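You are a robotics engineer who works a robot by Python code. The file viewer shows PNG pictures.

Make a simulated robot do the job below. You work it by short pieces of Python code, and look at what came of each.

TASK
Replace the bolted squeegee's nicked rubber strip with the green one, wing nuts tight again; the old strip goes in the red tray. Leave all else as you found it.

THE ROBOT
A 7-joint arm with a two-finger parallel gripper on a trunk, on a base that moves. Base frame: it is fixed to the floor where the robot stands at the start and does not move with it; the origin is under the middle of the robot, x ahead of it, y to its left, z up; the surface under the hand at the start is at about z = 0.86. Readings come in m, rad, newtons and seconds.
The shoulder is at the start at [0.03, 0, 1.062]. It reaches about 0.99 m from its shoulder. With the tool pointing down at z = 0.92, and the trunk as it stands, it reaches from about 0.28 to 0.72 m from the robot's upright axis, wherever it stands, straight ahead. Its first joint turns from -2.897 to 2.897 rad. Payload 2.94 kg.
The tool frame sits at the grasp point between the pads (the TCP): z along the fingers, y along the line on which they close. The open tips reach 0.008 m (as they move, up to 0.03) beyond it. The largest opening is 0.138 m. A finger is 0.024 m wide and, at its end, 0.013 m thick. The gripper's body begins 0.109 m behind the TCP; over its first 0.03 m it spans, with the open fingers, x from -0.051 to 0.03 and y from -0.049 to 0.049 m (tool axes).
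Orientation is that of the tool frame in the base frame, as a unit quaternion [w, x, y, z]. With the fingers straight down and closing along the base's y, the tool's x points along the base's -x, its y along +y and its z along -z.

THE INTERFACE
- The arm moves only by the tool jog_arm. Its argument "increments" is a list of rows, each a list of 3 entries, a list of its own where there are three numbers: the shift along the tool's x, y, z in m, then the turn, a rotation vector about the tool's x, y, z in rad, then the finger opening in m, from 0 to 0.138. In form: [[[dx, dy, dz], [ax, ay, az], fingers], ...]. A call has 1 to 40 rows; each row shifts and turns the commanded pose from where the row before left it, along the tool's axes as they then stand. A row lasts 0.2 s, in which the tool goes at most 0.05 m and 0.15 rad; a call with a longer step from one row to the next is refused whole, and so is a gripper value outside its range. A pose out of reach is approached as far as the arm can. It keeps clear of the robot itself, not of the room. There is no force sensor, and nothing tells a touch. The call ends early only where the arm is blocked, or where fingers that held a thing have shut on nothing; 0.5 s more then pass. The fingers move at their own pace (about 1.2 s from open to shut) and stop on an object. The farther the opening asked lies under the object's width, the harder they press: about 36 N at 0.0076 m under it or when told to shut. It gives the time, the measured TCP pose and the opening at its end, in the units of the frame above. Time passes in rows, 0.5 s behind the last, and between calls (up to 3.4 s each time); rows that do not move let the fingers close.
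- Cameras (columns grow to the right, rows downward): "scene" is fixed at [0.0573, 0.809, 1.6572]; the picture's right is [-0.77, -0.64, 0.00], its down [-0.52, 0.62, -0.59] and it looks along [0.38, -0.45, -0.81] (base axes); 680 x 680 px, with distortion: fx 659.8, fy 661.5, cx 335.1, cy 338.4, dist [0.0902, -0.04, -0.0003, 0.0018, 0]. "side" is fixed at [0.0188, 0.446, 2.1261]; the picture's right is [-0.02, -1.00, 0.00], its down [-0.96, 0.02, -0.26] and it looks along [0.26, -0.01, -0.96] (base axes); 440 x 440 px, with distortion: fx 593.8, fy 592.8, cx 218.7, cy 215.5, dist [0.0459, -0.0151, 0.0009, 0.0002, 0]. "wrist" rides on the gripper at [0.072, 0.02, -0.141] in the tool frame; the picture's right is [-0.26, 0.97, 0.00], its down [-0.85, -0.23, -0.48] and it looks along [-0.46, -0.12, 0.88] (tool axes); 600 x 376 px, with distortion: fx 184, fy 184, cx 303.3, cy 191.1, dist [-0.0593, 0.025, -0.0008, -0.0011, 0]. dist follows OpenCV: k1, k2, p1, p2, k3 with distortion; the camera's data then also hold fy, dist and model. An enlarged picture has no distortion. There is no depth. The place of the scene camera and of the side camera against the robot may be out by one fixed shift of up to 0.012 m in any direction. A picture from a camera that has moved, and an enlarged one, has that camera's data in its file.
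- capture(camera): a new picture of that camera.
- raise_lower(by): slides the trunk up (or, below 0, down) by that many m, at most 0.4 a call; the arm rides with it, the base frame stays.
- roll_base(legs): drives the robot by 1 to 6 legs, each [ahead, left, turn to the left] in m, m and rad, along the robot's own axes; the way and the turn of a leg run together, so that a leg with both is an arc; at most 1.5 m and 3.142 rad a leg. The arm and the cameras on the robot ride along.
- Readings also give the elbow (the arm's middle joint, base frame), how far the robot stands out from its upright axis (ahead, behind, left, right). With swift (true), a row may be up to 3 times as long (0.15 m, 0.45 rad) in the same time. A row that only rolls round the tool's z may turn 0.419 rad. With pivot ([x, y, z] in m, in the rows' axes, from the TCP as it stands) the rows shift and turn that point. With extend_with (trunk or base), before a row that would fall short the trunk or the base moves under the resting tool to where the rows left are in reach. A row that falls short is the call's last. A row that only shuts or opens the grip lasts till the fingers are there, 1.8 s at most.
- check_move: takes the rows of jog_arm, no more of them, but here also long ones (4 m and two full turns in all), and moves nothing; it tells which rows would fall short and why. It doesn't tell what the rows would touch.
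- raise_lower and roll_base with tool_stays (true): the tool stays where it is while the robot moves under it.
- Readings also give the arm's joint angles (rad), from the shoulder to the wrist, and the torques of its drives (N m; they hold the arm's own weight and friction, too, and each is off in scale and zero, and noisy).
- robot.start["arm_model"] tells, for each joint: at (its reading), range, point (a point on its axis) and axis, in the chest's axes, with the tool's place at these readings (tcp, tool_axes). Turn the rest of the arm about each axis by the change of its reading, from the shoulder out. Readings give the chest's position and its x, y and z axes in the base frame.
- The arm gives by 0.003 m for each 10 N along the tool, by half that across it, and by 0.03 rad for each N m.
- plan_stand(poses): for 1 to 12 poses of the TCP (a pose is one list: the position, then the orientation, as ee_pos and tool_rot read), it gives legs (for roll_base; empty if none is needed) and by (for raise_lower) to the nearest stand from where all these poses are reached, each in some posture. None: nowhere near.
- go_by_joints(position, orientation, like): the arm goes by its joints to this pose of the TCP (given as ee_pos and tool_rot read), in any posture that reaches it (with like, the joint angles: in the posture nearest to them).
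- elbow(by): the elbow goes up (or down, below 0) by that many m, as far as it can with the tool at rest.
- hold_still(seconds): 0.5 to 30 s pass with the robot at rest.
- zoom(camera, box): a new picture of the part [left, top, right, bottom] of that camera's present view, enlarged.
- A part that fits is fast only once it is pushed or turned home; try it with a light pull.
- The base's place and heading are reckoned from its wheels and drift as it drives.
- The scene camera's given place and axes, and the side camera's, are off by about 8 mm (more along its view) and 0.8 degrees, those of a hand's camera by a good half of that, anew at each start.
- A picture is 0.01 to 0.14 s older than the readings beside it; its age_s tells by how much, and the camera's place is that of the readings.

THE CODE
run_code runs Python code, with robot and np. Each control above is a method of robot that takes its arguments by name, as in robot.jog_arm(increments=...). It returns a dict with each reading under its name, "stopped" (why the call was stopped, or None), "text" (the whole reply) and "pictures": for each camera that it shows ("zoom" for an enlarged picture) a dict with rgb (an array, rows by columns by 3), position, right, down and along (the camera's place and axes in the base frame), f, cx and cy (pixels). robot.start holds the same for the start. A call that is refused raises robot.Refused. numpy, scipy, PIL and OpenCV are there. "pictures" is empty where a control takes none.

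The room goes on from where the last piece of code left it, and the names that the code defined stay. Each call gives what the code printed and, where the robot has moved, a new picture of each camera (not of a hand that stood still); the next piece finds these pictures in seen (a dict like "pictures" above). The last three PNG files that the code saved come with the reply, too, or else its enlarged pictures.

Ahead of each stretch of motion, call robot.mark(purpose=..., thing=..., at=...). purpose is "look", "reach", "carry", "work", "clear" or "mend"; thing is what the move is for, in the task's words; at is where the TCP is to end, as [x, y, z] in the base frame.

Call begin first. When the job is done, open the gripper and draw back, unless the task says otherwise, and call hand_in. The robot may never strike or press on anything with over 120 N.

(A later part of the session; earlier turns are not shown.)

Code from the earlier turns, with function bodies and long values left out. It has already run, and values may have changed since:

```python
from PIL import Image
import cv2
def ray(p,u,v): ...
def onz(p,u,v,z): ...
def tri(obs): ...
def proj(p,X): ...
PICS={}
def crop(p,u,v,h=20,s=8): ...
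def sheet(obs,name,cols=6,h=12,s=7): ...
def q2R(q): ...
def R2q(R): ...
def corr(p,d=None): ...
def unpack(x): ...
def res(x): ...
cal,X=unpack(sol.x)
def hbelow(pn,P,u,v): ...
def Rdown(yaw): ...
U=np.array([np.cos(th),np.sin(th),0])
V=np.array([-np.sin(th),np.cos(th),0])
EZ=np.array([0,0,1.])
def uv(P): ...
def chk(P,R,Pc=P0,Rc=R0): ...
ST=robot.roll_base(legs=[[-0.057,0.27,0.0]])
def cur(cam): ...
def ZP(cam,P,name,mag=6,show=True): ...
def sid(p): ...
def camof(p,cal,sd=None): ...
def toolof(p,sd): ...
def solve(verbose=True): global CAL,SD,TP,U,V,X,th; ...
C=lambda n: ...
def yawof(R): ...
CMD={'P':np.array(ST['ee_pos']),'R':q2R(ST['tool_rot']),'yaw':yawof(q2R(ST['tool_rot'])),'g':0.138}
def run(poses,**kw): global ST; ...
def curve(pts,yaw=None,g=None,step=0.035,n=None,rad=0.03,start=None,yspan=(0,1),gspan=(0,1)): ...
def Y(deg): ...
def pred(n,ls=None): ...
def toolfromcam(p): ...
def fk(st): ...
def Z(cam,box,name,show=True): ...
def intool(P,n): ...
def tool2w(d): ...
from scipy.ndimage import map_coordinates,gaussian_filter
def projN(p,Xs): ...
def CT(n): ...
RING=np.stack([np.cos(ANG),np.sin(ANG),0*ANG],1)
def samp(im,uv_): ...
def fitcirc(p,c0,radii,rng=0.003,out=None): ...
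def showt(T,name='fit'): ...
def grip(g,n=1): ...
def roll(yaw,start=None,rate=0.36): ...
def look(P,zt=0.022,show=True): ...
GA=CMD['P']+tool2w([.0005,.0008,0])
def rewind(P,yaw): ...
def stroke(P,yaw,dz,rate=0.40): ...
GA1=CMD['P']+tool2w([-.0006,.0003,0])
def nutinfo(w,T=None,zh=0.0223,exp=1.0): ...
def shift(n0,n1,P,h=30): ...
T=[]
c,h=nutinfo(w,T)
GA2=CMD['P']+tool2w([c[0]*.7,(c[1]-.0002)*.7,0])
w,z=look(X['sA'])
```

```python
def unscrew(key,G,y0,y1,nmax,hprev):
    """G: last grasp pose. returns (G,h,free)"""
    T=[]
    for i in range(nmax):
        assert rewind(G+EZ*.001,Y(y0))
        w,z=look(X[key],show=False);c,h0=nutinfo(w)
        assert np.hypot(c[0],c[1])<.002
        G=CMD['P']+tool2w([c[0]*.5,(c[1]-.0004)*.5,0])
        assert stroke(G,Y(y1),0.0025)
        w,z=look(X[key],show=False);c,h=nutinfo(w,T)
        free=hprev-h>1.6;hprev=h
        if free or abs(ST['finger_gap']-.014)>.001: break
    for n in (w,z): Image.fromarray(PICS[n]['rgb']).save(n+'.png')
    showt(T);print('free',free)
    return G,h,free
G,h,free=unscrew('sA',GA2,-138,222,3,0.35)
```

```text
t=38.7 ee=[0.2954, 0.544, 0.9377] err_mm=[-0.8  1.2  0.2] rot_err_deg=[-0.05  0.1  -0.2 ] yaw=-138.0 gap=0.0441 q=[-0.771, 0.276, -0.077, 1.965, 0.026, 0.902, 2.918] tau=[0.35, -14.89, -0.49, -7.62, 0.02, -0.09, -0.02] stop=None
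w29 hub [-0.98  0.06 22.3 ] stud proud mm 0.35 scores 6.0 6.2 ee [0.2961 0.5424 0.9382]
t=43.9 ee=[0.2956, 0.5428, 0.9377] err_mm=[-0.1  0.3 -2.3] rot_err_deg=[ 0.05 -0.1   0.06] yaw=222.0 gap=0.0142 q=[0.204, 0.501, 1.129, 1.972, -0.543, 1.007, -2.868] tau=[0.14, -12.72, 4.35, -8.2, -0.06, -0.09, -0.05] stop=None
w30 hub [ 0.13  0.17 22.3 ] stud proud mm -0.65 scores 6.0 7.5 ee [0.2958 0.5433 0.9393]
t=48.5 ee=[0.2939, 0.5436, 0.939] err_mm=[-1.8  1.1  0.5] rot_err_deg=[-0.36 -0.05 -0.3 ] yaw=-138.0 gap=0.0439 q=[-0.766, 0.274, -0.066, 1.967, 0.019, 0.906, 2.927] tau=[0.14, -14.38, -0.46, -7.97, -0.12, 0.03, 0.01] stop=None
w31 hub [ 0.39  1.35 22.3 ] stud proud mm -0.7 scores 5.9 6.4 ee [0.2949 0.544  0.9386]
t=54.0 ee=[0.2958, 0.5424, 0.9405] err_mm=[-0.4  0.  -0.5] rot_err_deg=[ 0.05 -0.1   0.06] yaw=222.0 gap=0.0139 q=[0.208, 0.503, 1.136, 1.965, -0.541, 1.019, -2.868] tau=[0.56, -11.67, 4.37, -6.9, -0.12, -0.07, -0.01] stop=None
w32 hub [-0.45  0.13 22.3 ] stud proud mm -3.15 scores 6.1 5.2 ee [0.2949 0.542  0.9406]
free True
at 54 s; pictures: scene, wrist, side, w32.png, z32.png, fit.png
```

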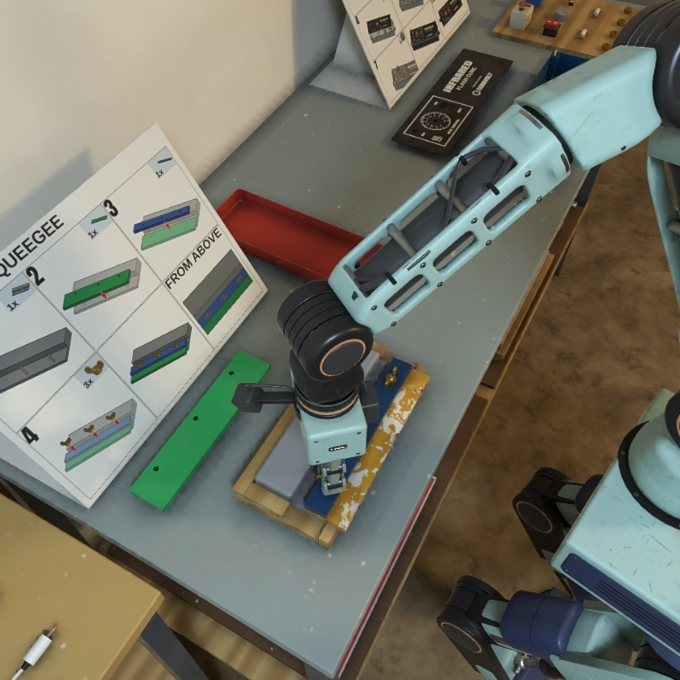

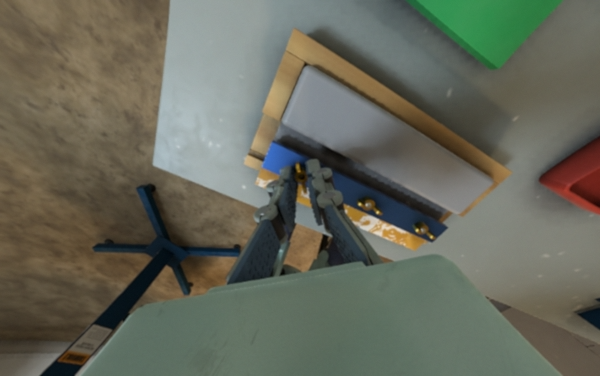

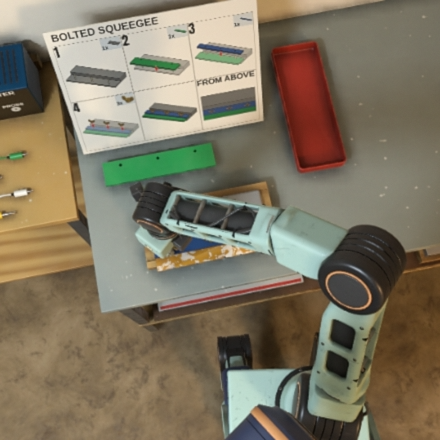

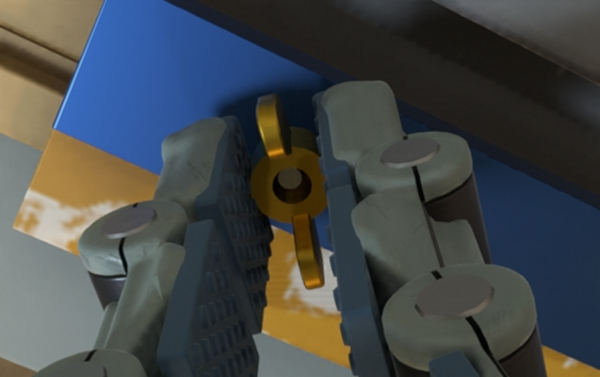

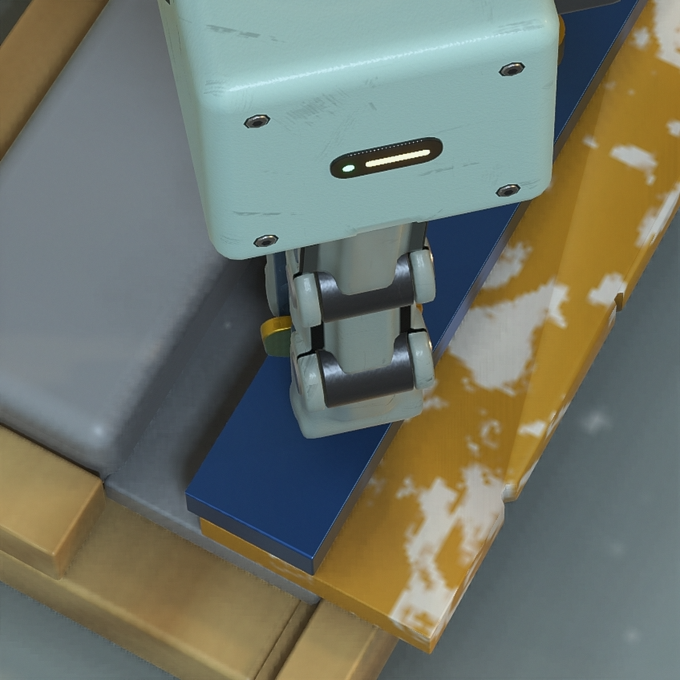

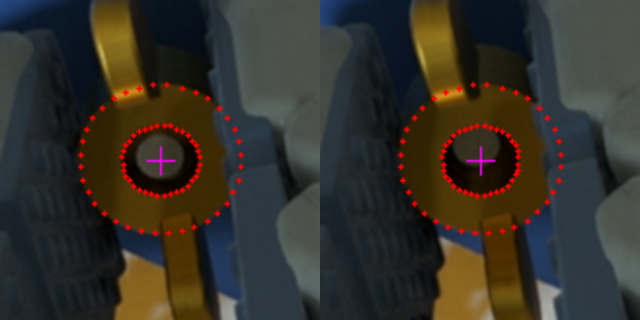

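```python
def W(u,v,z): return U*u+V*v+EZ*z
PARK={'A':W(.36,.08,.9012),'B':W(.36,.14,.9012),'C':W(.36,.20,.9012)}
GRASP={'A':G.copy()}
robot.mark(purpose='carry',thing='left wing nut',at=PARK['A'].tolist())
run(curve([CMD['P']+EZ*.010],n=4))
T=[];w,z=look(X['sA']);nutinfo(w,T);print(shift('z32',z,X['o2']+U*.005-V*.005,25))
```

```text
t=55.2 ee=[0.2956, 0.5433, 0.9508] err_mm=[-0.6  0.9 -0.2] rot_err_deg=[-0.1  -0.05 -0.05] yaw=222.0 gap=0.0139 q=[0.255, 0.522, 1.21, 1.951, -0.565, 1.063, -2.845] tau=[-0.55, -12.21, 4.11, -7.37, -0.05, -0.03, 0.0] stop=None
w33 hub [-0.47  0.15 22.3 ] stud proud mm -5.8 scores 6.1 5.5 ee [0.2948 0.5426 0.9512]
(np.float64(-0.25), np.float64(0.0), 1.0)
at 55 s; pictures: scene, wrist, side, w33.png, z33.png
```

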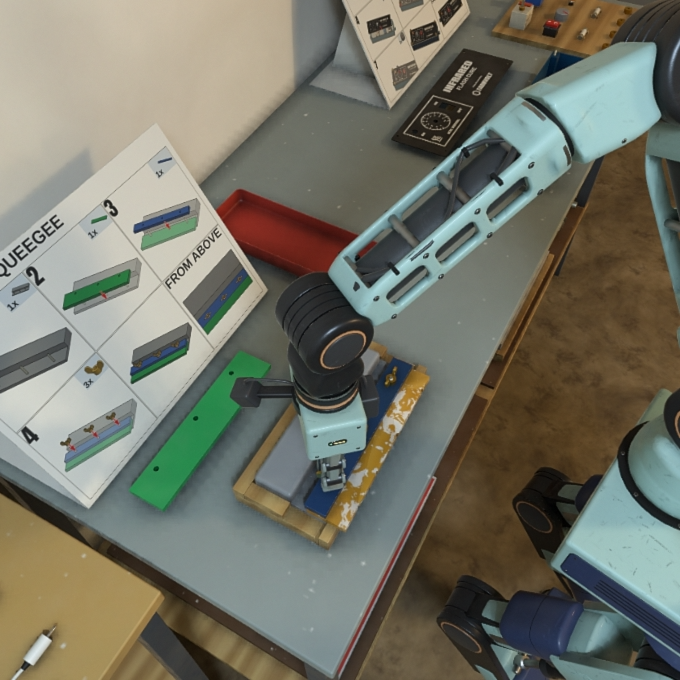

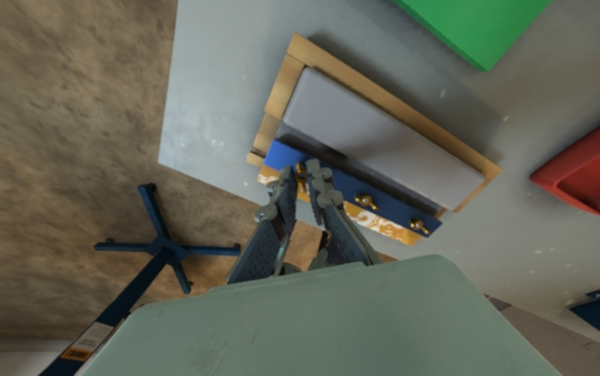

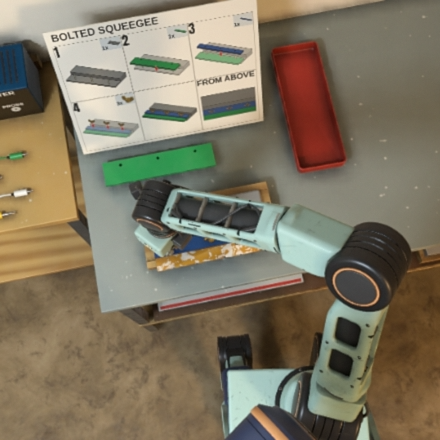

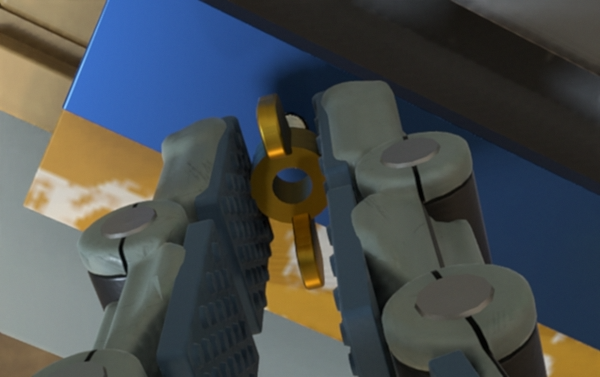

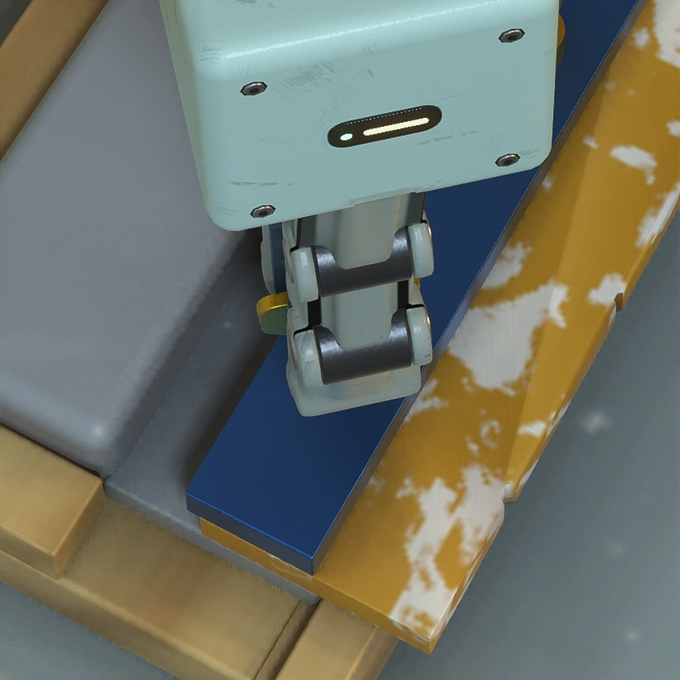

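```python
def up(P,z): return np.array([P[0],P[1],z])
def chain(ps,*a,**k): return ps+curve(*a,start=ps[-1],**k)
def park(k):
    P=PARK[k]
    ps=curve([up(CMD['P'],.985),up(P,.985),P+EZ*.012],yaw=Y(90),rad=.035,yspan=(0.02,.95))
    ps=chain(ps[:-1],[P],n=3)
    return run(ps)
park('A')
T=[];w,z=look(PARK['A']-EZ*.02);nutinfo(w,T)
```

```text
t=60.4 ee=[0.3376, 0.1446, 0.9014] err_mm=[-2.   0.9  0.2] rot_err_deg=[-0.18  0.15 -0.18] yaw=90.0 gap=0.0139 q=[1.045, 0.337, 0.82, 2.14, -0.351, 0.801, -1.747] tau=[-0.13, -12.37, 2.09, -6.69, -0.11, -0.02, 0.05] stop=None
w34 hub [-0.47  0.15 22.3 ] stud proud mm -5.8 scores 6.0 6.0 ee [0.3366 0.1426 0.9009]
at 60 s; pictures: scene, wrist, side, w34.png, z34.png
```

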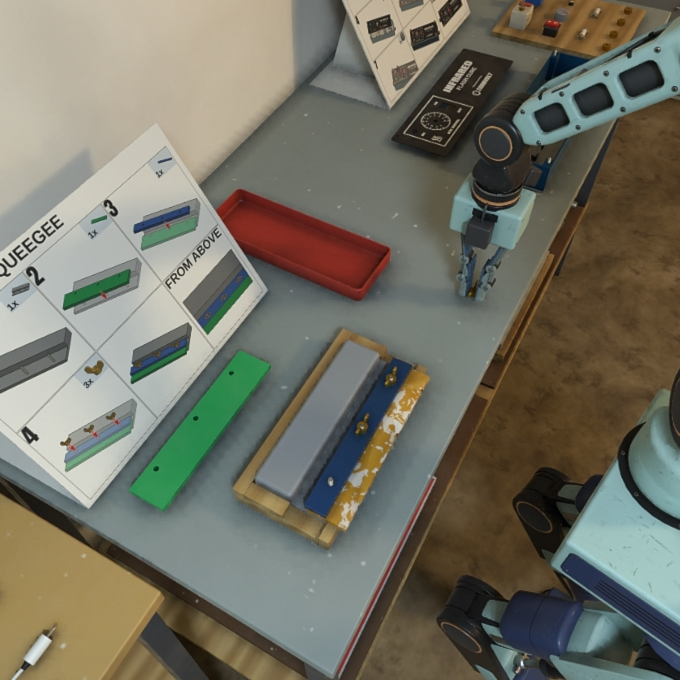

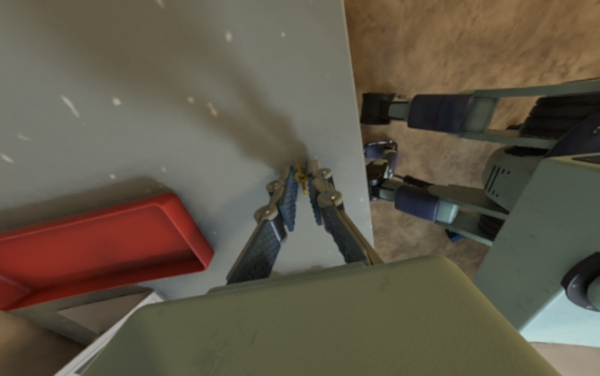

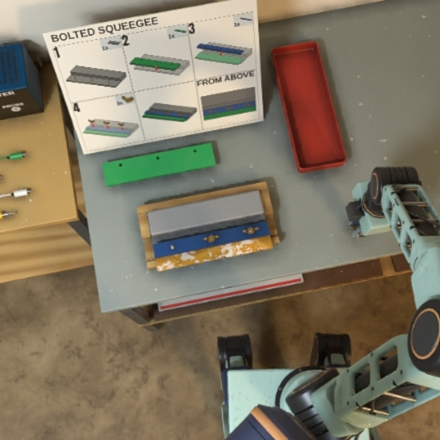

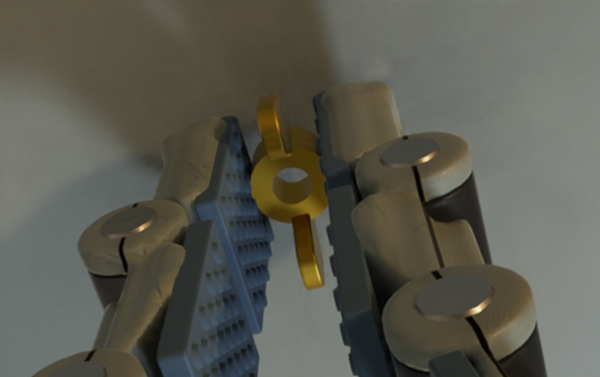

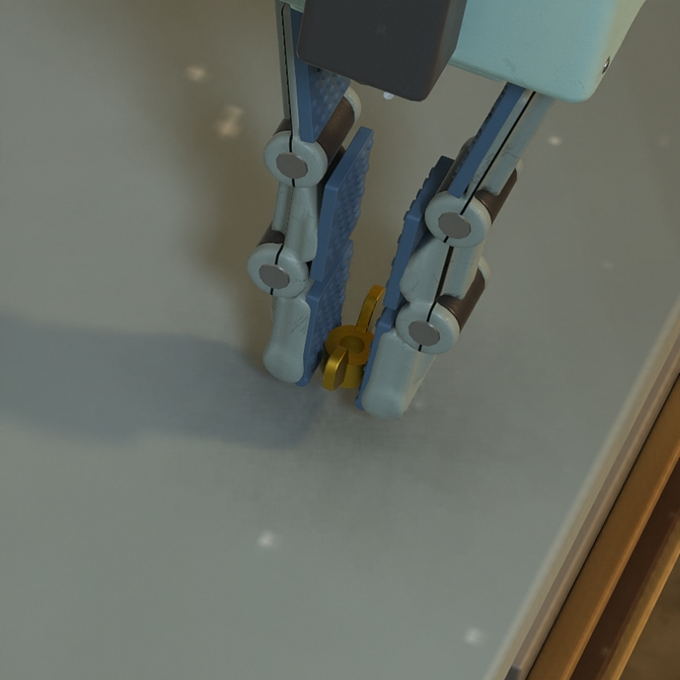

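```python
T=[]
c1,_=fitcirc(C('z34'),onz(C('z34'),349,345,.879),[.007,.0033],out=T)
c2,_=fitcirc(CT('w34'),[0,0,.0223],[.007,.0033])
print('hub top',tri([(C('z34'),*projN(C('z34'),c1)),(C('w34'),*projN(CT('w34'),c2))]))
def blob(p,u,v,h=22):
    for _ in range(3):
        a=cv2.getRectSubPix(p['rgb'],(2*h+1,2*h+1),(float(u),float(v))).astype(float).sum(2);a=gaussian_filter(a,1.5);a=a-np.median(a);a=np.clip(a-.5*a.max(),0,None)
        j,i=np.mgrid[-h:h+1,-h:h+1];u+=(a*i).sum()/a.sum();v+=(a*j).sum()/a.sum()
    return u,v
for u,v in [(555,140),(196,73),(229,122)]:
    u,v=blob(PICS['z34'],u,v);P=onz(C('z34'),u,v,.87);ZP('wrist',P,'tmp',show=False);uu,vv=blob(PICS['tmp'],*proj(C('tmp'),P),h=45)
    print(tri([(C('z34'),u,v),(C('tmp'),uu,vv)]));T.append(crop(PICS['tmp'],uu,vv,80,2))
showt(T)
```

```text
hub top (array([0.3365, 0.1423, 0.8801]), [0.00024874277740335077, 0.0002487427774033241])
(array([0.3299, 0.0493, 0.8853]), [0.002173395243853052, 0.002173395243852937])
(array([0.4256, 0.0881, 0.8877]), [0.005106260916369999, 0.005106260916370059])
(array([0.4098, 0.0983, 0.887 ]), [0.006460367386976321, 0.0064603673869763935])
at 60 s; pictures: fit.png
```

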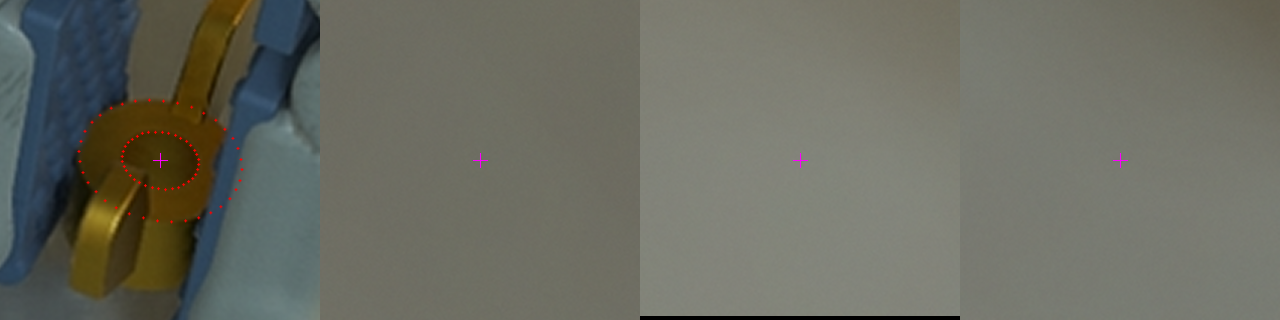

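```python
u,v=blob(PICS['z34'],196,73);P=onz(C('z34'),u,v,.865);ZP('wrist',P,'tmp',mag=3,show=False)
a=PICS['tmp']['rgb'].copy()
for uu,vv in [(196,73),(229,122)]:
    uu,vv=blob(PICS['z34'],uu,vv);print(uu,vv)
    for z in (.87,.865,.86,.855):
        q=proj(C('tmp'),onz(C('z34'),uu,vv,z));cv2.circle(a,(int(q[0]),int(q[1])),2,(255,0,0),-1);cv2.putText(a,str(z),(int(q[0])+4,int(q[1])),0,.3,(255,0,0))
Image.fromarray(a).resize((1200,752)).save('a.png')
Z('scene',[110,430,220,540],'z35')
```

```text
196.80810879450686 72.63514245487579
229.11405745639323 124.15871773611462
at 60 s; pictures: a.png, z35.png
```

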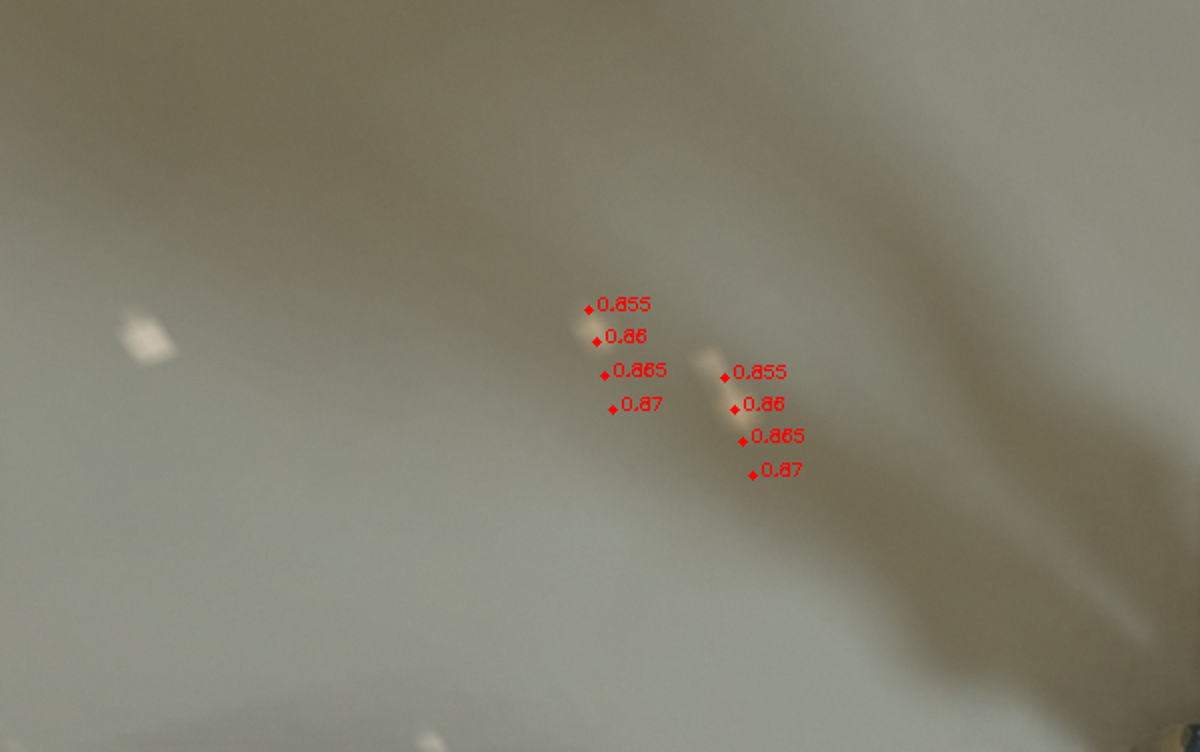

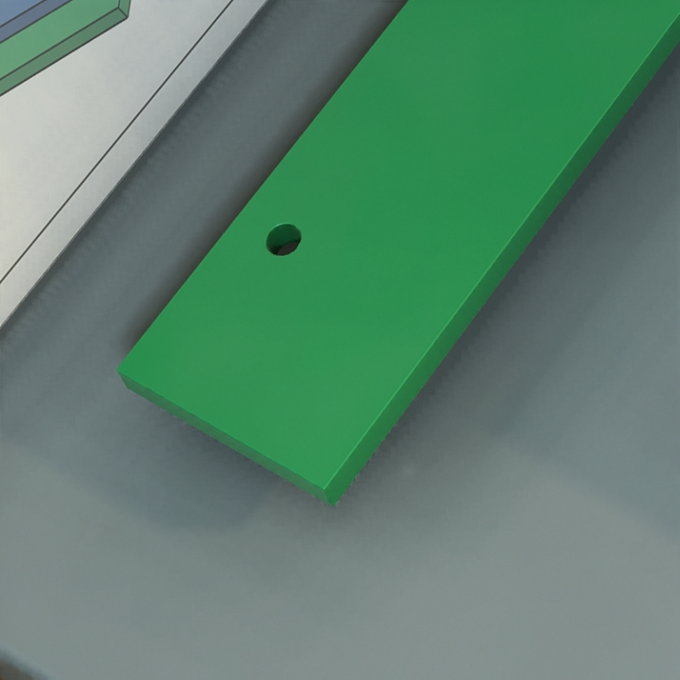

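```python
uu,vv=blob(PICS['tmp'],296,166,h=14);S=tri([(C('z34'),196.8,72.6),(C('tmp'),uu,vv)]);print(uu,vv,S)
dz=0.8801-0.009-S[0][2];print(dz)
assert .011<dz<.014
for k in PARK: PARK[k][2]=0.9012-dz
robot.mark(purpose='carry',thing='left wing nut',at=PARK['A'].tolist())
run(curve([PARK['A']],n=4))
T=[];w,z=look(PARK['A']-EZ*.02);nutinfo(w,T)
ZP('scene',X['sB'],'zB',show=False);ZP('side',X['sB'],'sBs',show=False)
print(fitcirc(C('zB'),X['sB']-EZ*.0032,[.007,.0033]),fitcirc(C('sBs'),X['sB']-EZ*.0032,[.007,.0033]),X['sB'])
```

```text
296.8987804093512 165.00652520697574 (array([0.434 , 0.0638, 0.8578]), [4.366022444106418e-05, 4.366022444143884e-05])
0.013268314541373893
t=61.4 ee=[0.3369, 0.1442, 0.8888] err_mm=[-2.7  0.5  0.9] rot_err_deg=[ 0.09 -0.07 -0.27] yaw=90.0 gap=0.0139 q=[1.031, 0.361, 0.803, 2.154, -0.375, 0.764, -1.73] tau=[0.16, -11.15, 1.53, -5.67, -0.17, 0.03, -0.04] stop=None
w35 hub [-0.49  0.13 22.3 ] stud proud mm -5.95 scores 6.8 5.2 ee [0.3382 0.1429 0.8879]
(array([0.3106, 0.4588, 0.9123]), 7.40652806335374) (array([0.3107, 0.4587, 0.9123]), 7.803833036378695) [0.3105 0.4597 0.9155]
at 61 s; pictures: scene, wrist, side, w35.png, z35.png
```

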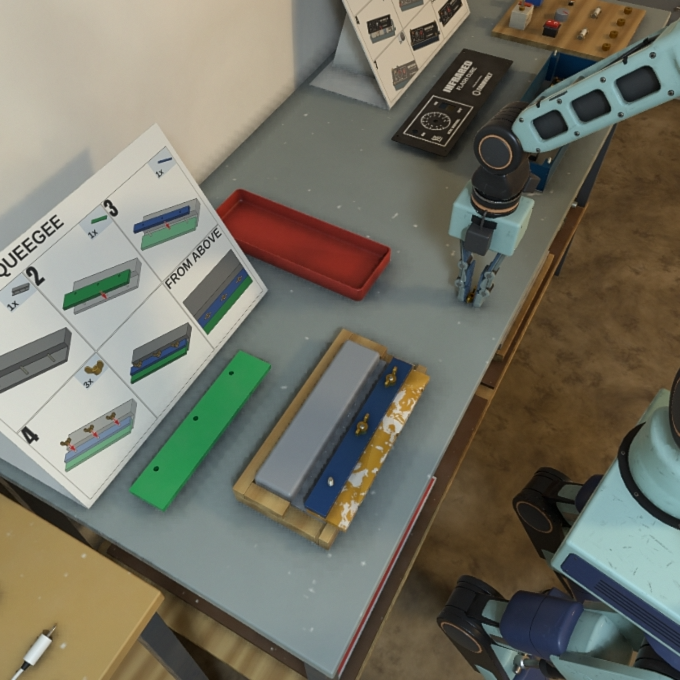

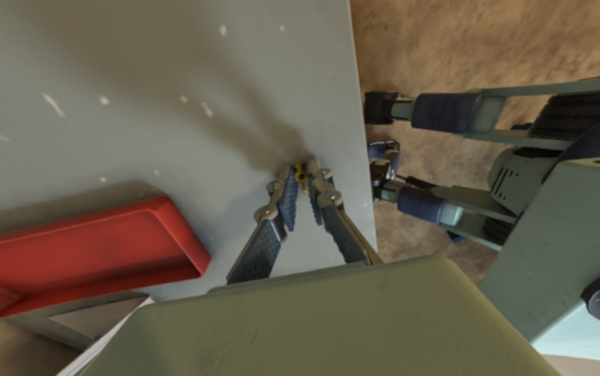

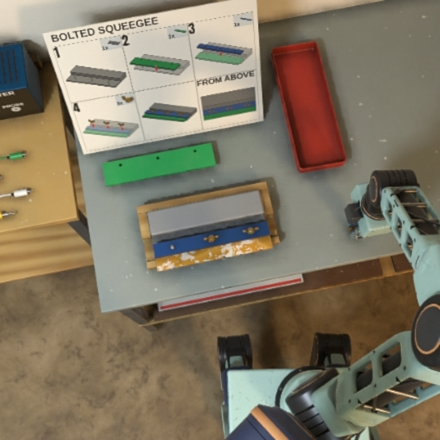

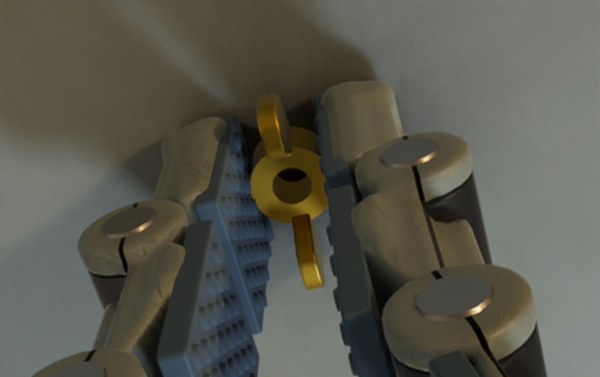

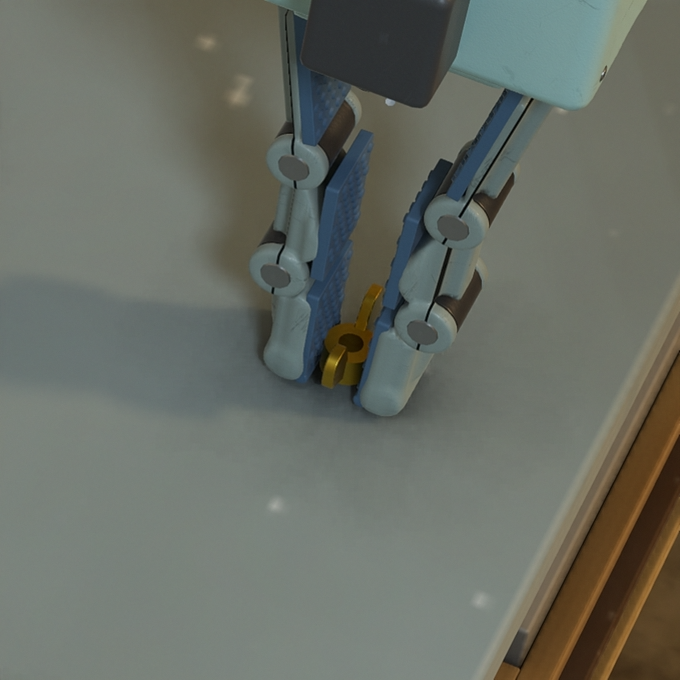

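```python
OFF=np.array([.0011,.0002,0])
def leave_and_reach(G,yaw,g,thing0,thing,gopen=0.028,zc=.985):
    robot.mark(purpose='clear',thing=thing0,at=(CMD['P']+EZ*.03).tolist())
    P=CMD['P'].copy()
    assert run([(P,CMD['yaw'],gopen)])
    robot.mark(purpose='reach',thing=thing,at=G.tolist())
    ps=curve([up(P,zc),up(G,zc),G+EZ*.016],yaw=yaw,g=g,rad=.035,yspan=(0.06,.97),gspan=(.1,.8))
    ps=chain(ps[:-1],[G],n=3)
    return run(ps)
GB=np.array([.31065,.45875,.9346])+OFF
leave_and_reach(GB,Y(-90),0.028,'left wing nut','middle wing nut')
T=[];w,z=look(X['sB']);c,h=nutinfo(w,T)
ZP('scene',PARK['A']-EZ*.02,'pA')
```

```text
t=62.0 ee=[0.337, 0.1455, 0.8886] err_mm=[-2.6  1.8  0.7] rot_err_deg=[ 0.01 -0.16 -0.27] yaw=90.0 gap=0.0281 q=[1.031, 0.361, 0.803, 2.154, -0.374, 0.764, -1.73] tau=[0.22, -11.01, 1.81, -5.39, -0.1, -0.02, -0.01] stop=None
t=69.2 ee=[0.3097, 0.4604, 0.9349] err_mm=[-2.   1.5  0.3] rot_err_deg=[-0.1   0.23 -0.18] yaw=-90.0 gap=0.0274 q=[0.243, 0.279, 0.855, 2.086, -0.271, 0.892, 2.164] tau=[-0.52, -10.24, 1.6, -6.25, -0.09, -0.15, 0.04] stop=None
w36 hub [-0.43  0.38 22.3 ] stud proud mm 3.0 scores 7.0 5.5 ee [0.3097 0.4593 0.9357]
at 69 s; pictures: scene, wrist, side, w36.png, z36.png, pA.png
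```

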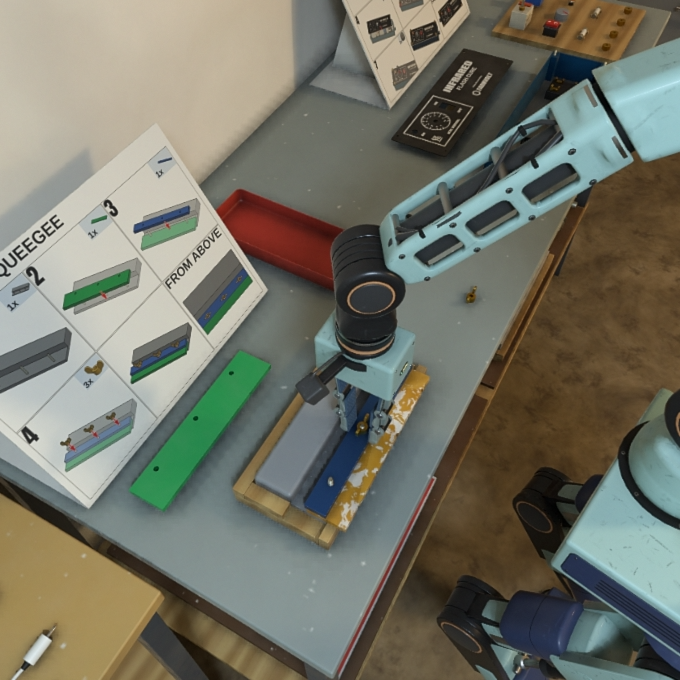

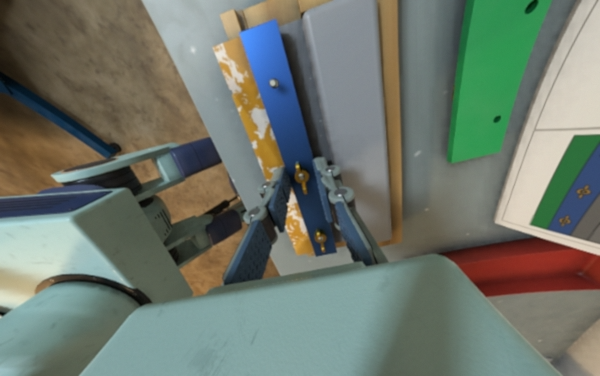

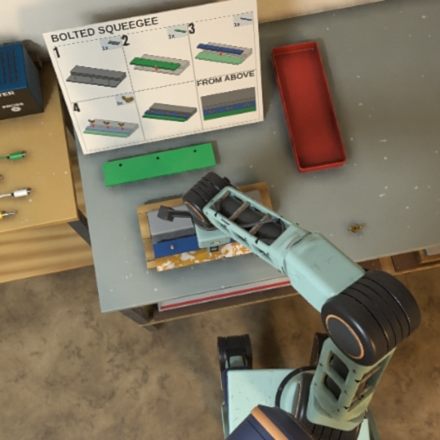

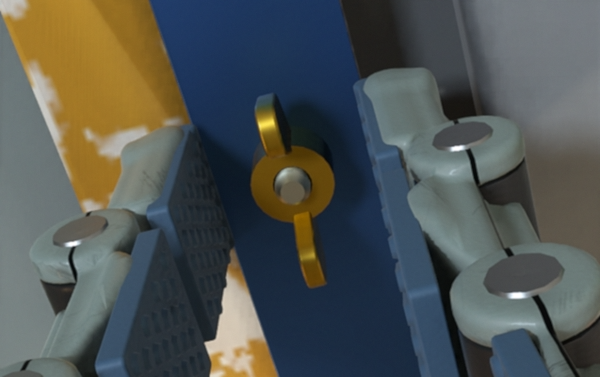

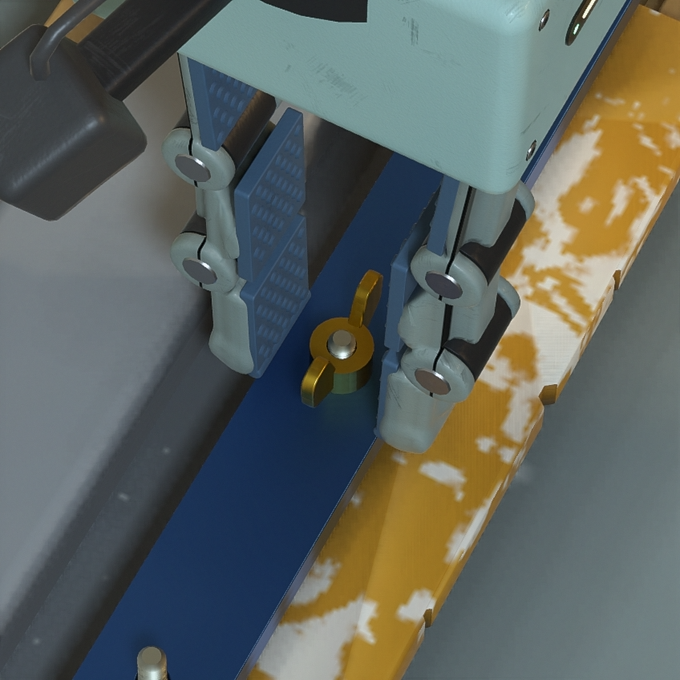

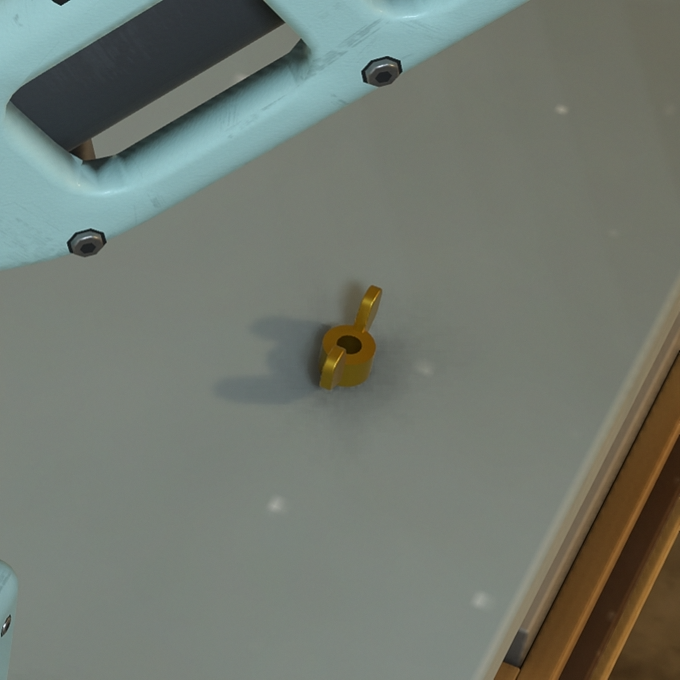

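```python
G=CMD['P']+tool2w([c[0]*.5,(c[1]-.0003)*.5,0]);GB0=G.copy()
robot.mark(purpose='work',thing='middle wing nut',at=(G+EZ*.005).tolist())
assert stroke(G,Y(212),0.0012,rate=.36)
T=[];w,z=look(X['sB'],show=False);c,h=nutinfo(w,T)
print(ST['elbow'],ST["joints allow a turn about the tool's z of"])
assert 1.7<h<2.6
G,h,free=unscrew('sB',G,-148,212,1,h)
print(ST['elbow'])
```

```text
t=74.0 ee=[0.3096, 0.4603, 0.9352] err_mm=[-2.2  1.6 -0.6] rot_err_deg=[ 0.19 -0.17 -0.46] yaw=212.0 gap=0.0139 q=[0.593, 1.19, 1.768, 2.093, -1.148, 1.543, -2.337] tau=[0.13, -13.63, 8.39, -3.85, -0.21, 0.07, -0.08] stop=None
w37 hub [-0.58  0.17 22.3 ] stud proud mm 2.05 scores 5.6 5.4 ee [0.3104 0.4589 0.9362]
[0.2716, 0.1125, 1.2042] [6.283, -0.698]
t=78.8 ee=[0.3108, 0.4611, 0.9358] err_mm=[-1.   2.4  0.2] rot_err_deg=[ 0.04 -0.11 -0.1 ] yaw=-148.0 gap=0.0436 q=[-0.18, 0.201, 0.368, 2.089, -0.093, 0.864, 3.011] tau=[0.84, -11.79, 0.41, -6.13, -0.15, 0.26, 0.11] stop=None
w38 hub [-0.47  0.66 22.3 ] stud proud mm 2.1 scores 7.0 5.4 ee [0.3105 0.4592 0.9361]
t=84.2 ee=[0.3107, 0.4602, 0.9367] err_mm=[-1.   1.7 -1.4] rot_err_deg=[-0.15  0.07 -0.06] yaw=212.0 gap=0.014 q=[0.63, 0.712, 1.497, 2.091, -0.801, 1.143, -2.621] tau=[0.42, -11.97, 6.85, -8.07, -0.3, 0.23, -0.08] stop=None
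w39 hub [ 0.58  0.13 22.3 ] stud proud mm 1.4 scores 5.4 5.5 ee [0.3107 0.4586 0.9366]
free False
[0.1846, 0.1563, 1.3345]
at 84 s; pictures: scene, wrist, side, w39.png, z39.png, fit.png
```

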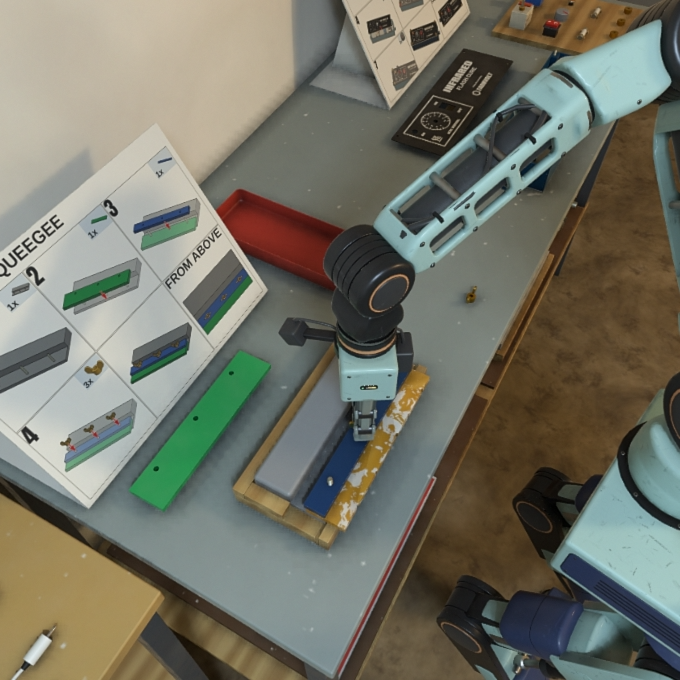

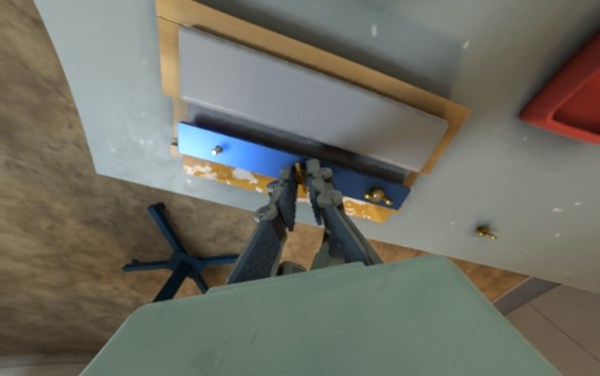

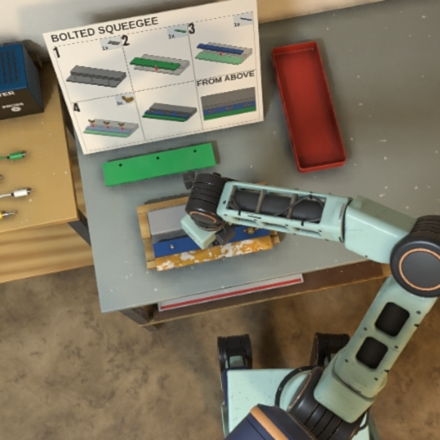

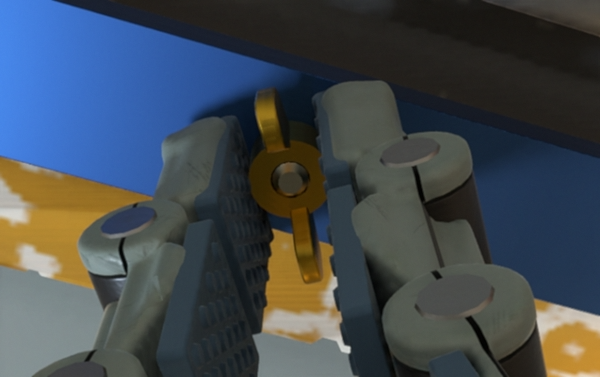

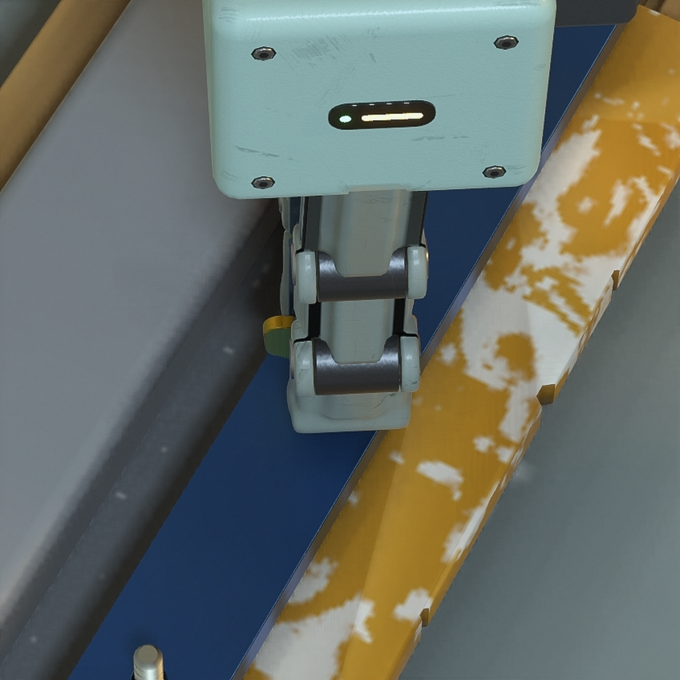

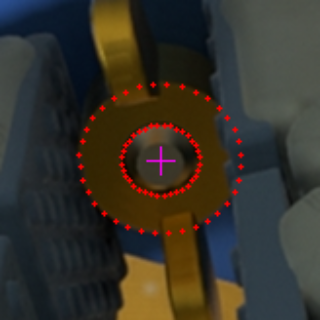

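```python
G,h,free=unscrew('sB',G,-148,212,2,h)
if not free:
    G,h,free=unscrew('sB',G,-148,-30,1,h)
```

```text
t=88.9 ee=[0.3107, 0.4603, 0.9365] err_mm=[-1.   1.8 -0.1] rot_err_deg=[-0.15  0.07 -0.46] yaw=-148.0 gap=0.0442 q=[-0.206, 0.199, 0.339, 2.087, -0.087, 0.869, 3.009] tau=[0.17, -12.11, 0.44, -7.88, -0.13, 0.02, -0.05] stop=None
w40 hub [ 0.45  0.34 22.3 ] stud proud mm 1.5 scores 6.6 5.2 ee [0.3104 0.4591 0.9359]
t=94.3 ee=[0.3099, 0.4595, 0.937] err_mm=[-2.   0.8 -2.1] rot_err_deg=[-0.11 -0.04  0.05] yaw=212.0 gap=0.0143 q=[0.63, 0.702, 1.494, 2.089, -0.792, 1.136, -2.63] tau=[0.71, -11.68, 6.07, -7.96, -0.72, 0.13, -0.04] stop=None
w41 hub [ 0.26  0.15 22.3 ] stud proud mm 0.35 scores 5.1 6.3 ee [0.3105 0.4592 0.9374]
t=99.0 ee=[0.3102, 0.4596, 0.9366] err_mm=[-1.7  0.9 -1. ] rot_err_deg=[-0.08  0.21 -0.57] yaw=-148.0 gap=0.0438 q=[-0.265, 0.195, 0.272, 2.086, -0.065, 0.871, 2.991] tau=[-0.03, -13.29, 0.34, -7.52, -0.15, -0.01, -0.01] stop=None
w42 hub [-0.24  0.11 22.3 ] stud proud mm 0.45 scores 6.2 5.6 ee [0.31   0.4596 0.937 ]
t=103.9 ee=[0.3106, 0.4604, 0.9372] err_mm=[-1.1  1.7 -2.9] rot_err_deg=[ 0.    0.   -0.21] yaw=212.0 gap=0.0139 q=[0.627, 0.667, 1.468, 2.087, -0.754, 1.112, -2.663] tau=[0.74, -12.16, 6.31, -8.48, -0.76, 0.33, 0.0] stop=None
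w43 hub [-0.24  0.06 22.3 ] stud proud mm -0.7 scores 5.7 7.2 ee [0.3104 0.4586 0.9377]
free False
t=108.6 ee=[0.3108, 0.4604, 0.9374] err_mm=[-0.9  1.7 -1.2] rot_err_deg=[ 0.3  -0.13 -0.46] yaw=-148.0 gap=0.044 q=[-0.264, 0.19, 0.271, 2.089, -0.061, 0.869, 2.985] tau=[-0.31, -12.93, 0.58, -7.64, -0.11, -0.02, -0.06] stop=None
w44 hub [-0.36 -0.09 22.3 ] stud proud mm -0.55 scores 6.5 6.6 ee [0.3101 0.4589 0.9375]
t=111.8 ee=[0.3096, 0.46, 0.9403] err_mm=[-1.8  1.2 -0.8] rot_err_deg=[-0.02 -0.11  0.01] yaw=-30.0 gap=0.0141 q=[0.002, 0.209, 0.569, 2.086, -0.147, 0.881, 0.998] tau=[0.42, -12.33, 1.13, -7.5, -0.06, -0.03, 0.04] stop=None
w45 hub [-0.49  0.09 22.3 ] stud proud mm -2.5 scores 6.3 5.2 ee [0.3103 0.4579 0.9407]
free True
at 112 s; pictures: scene, wrist, side, w45.png, z45.png, fit.png
```

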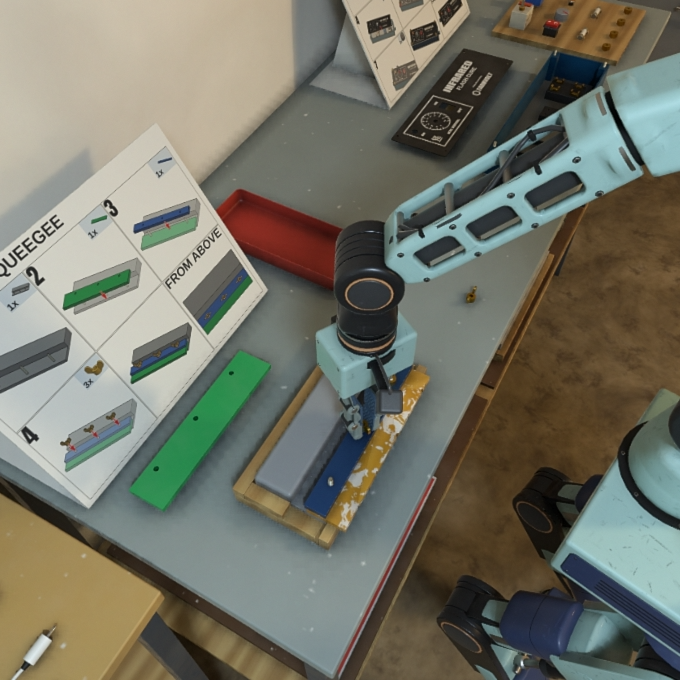

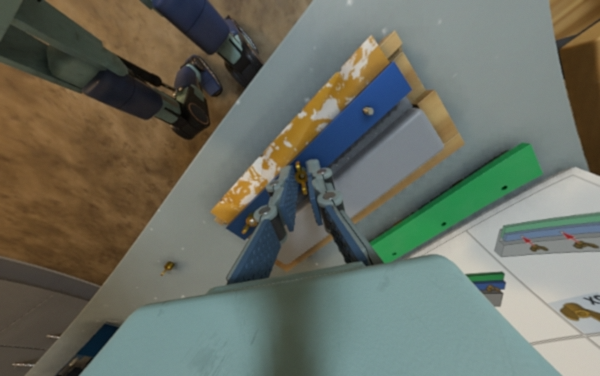

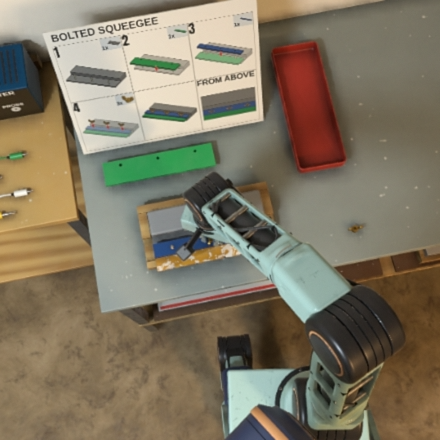

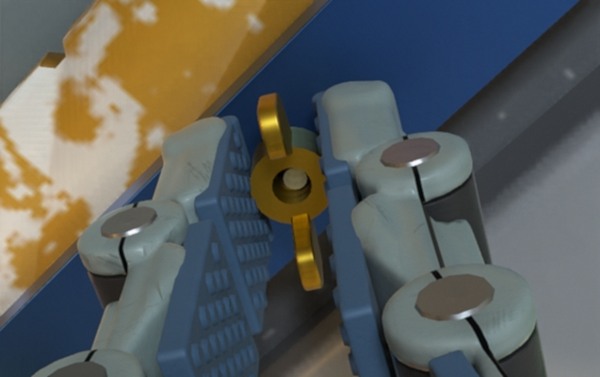

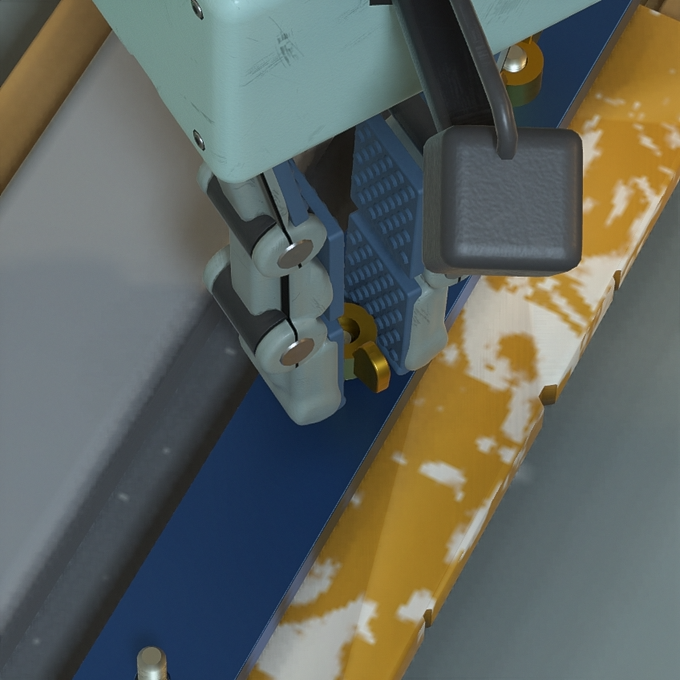

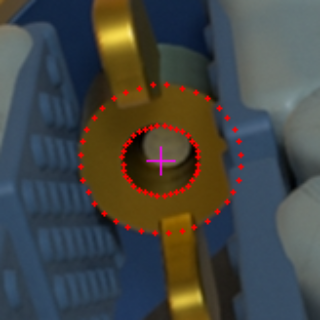

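```python
GRASP['B']=G.copy()
def park(k,yaw,thing):
    P=PARK[k]
    robot.mark(purpose='carry',thing=thing,at=P.tolist())
    P0=CMD['P'];ps=[(P0+EZ*d,CMD['yaw'],0.) for d in (.0015,.004,.007)]
    ps=chain(ps,[up(P0,.985),up(P,.985),P+EZ*.012],yaw=Y(yaw),rad=.035,yspan=(0.04,.95))
    ps=chain(ps[:-1],[P],n=4)
    return run(ps)
park('B',-90,'middle wing nut')
T=[];w,z=look(PARK['B']-EZ*.02);nutinfo(w,T)
ZP('scene',X['sC'],'zC',show=False);ZP('side',X['sC'],'sCs',show=False)
cC=[fitcirc(C(n),X['sC']-EZ*.0032,[.007,.0033])[0] for n in ('zC','sCs')];print(cC)
```

```text
t=116.0 ee=[0.3262, 0.2041, 0.8883] err_mm=[-2.6  1.4  0.4] rot_err_deg=[ 0.16  0.01 -0.43] yaw=-90.0 gap=0.0141 q=[0.41, 0.218, 0.246, 2.232, -0.077, 0.702, 1.292] tau=[-0.21, -10.95, -0.16, -5.56, -0.05, -0.15, 0.04] stop=None
w46 hub [-0.51  0.08 22.3 ] stud proud mm -5.95 scores 5.0 5.2 ee [0.3257 0.2047 0.8877]
[array([0.3263, 0.3753, 0.9123]), array([0.3264, 0.3753, 0.9123])]
at 116 s; pictures: scene, wrist, side, w46.png, z46.png
```

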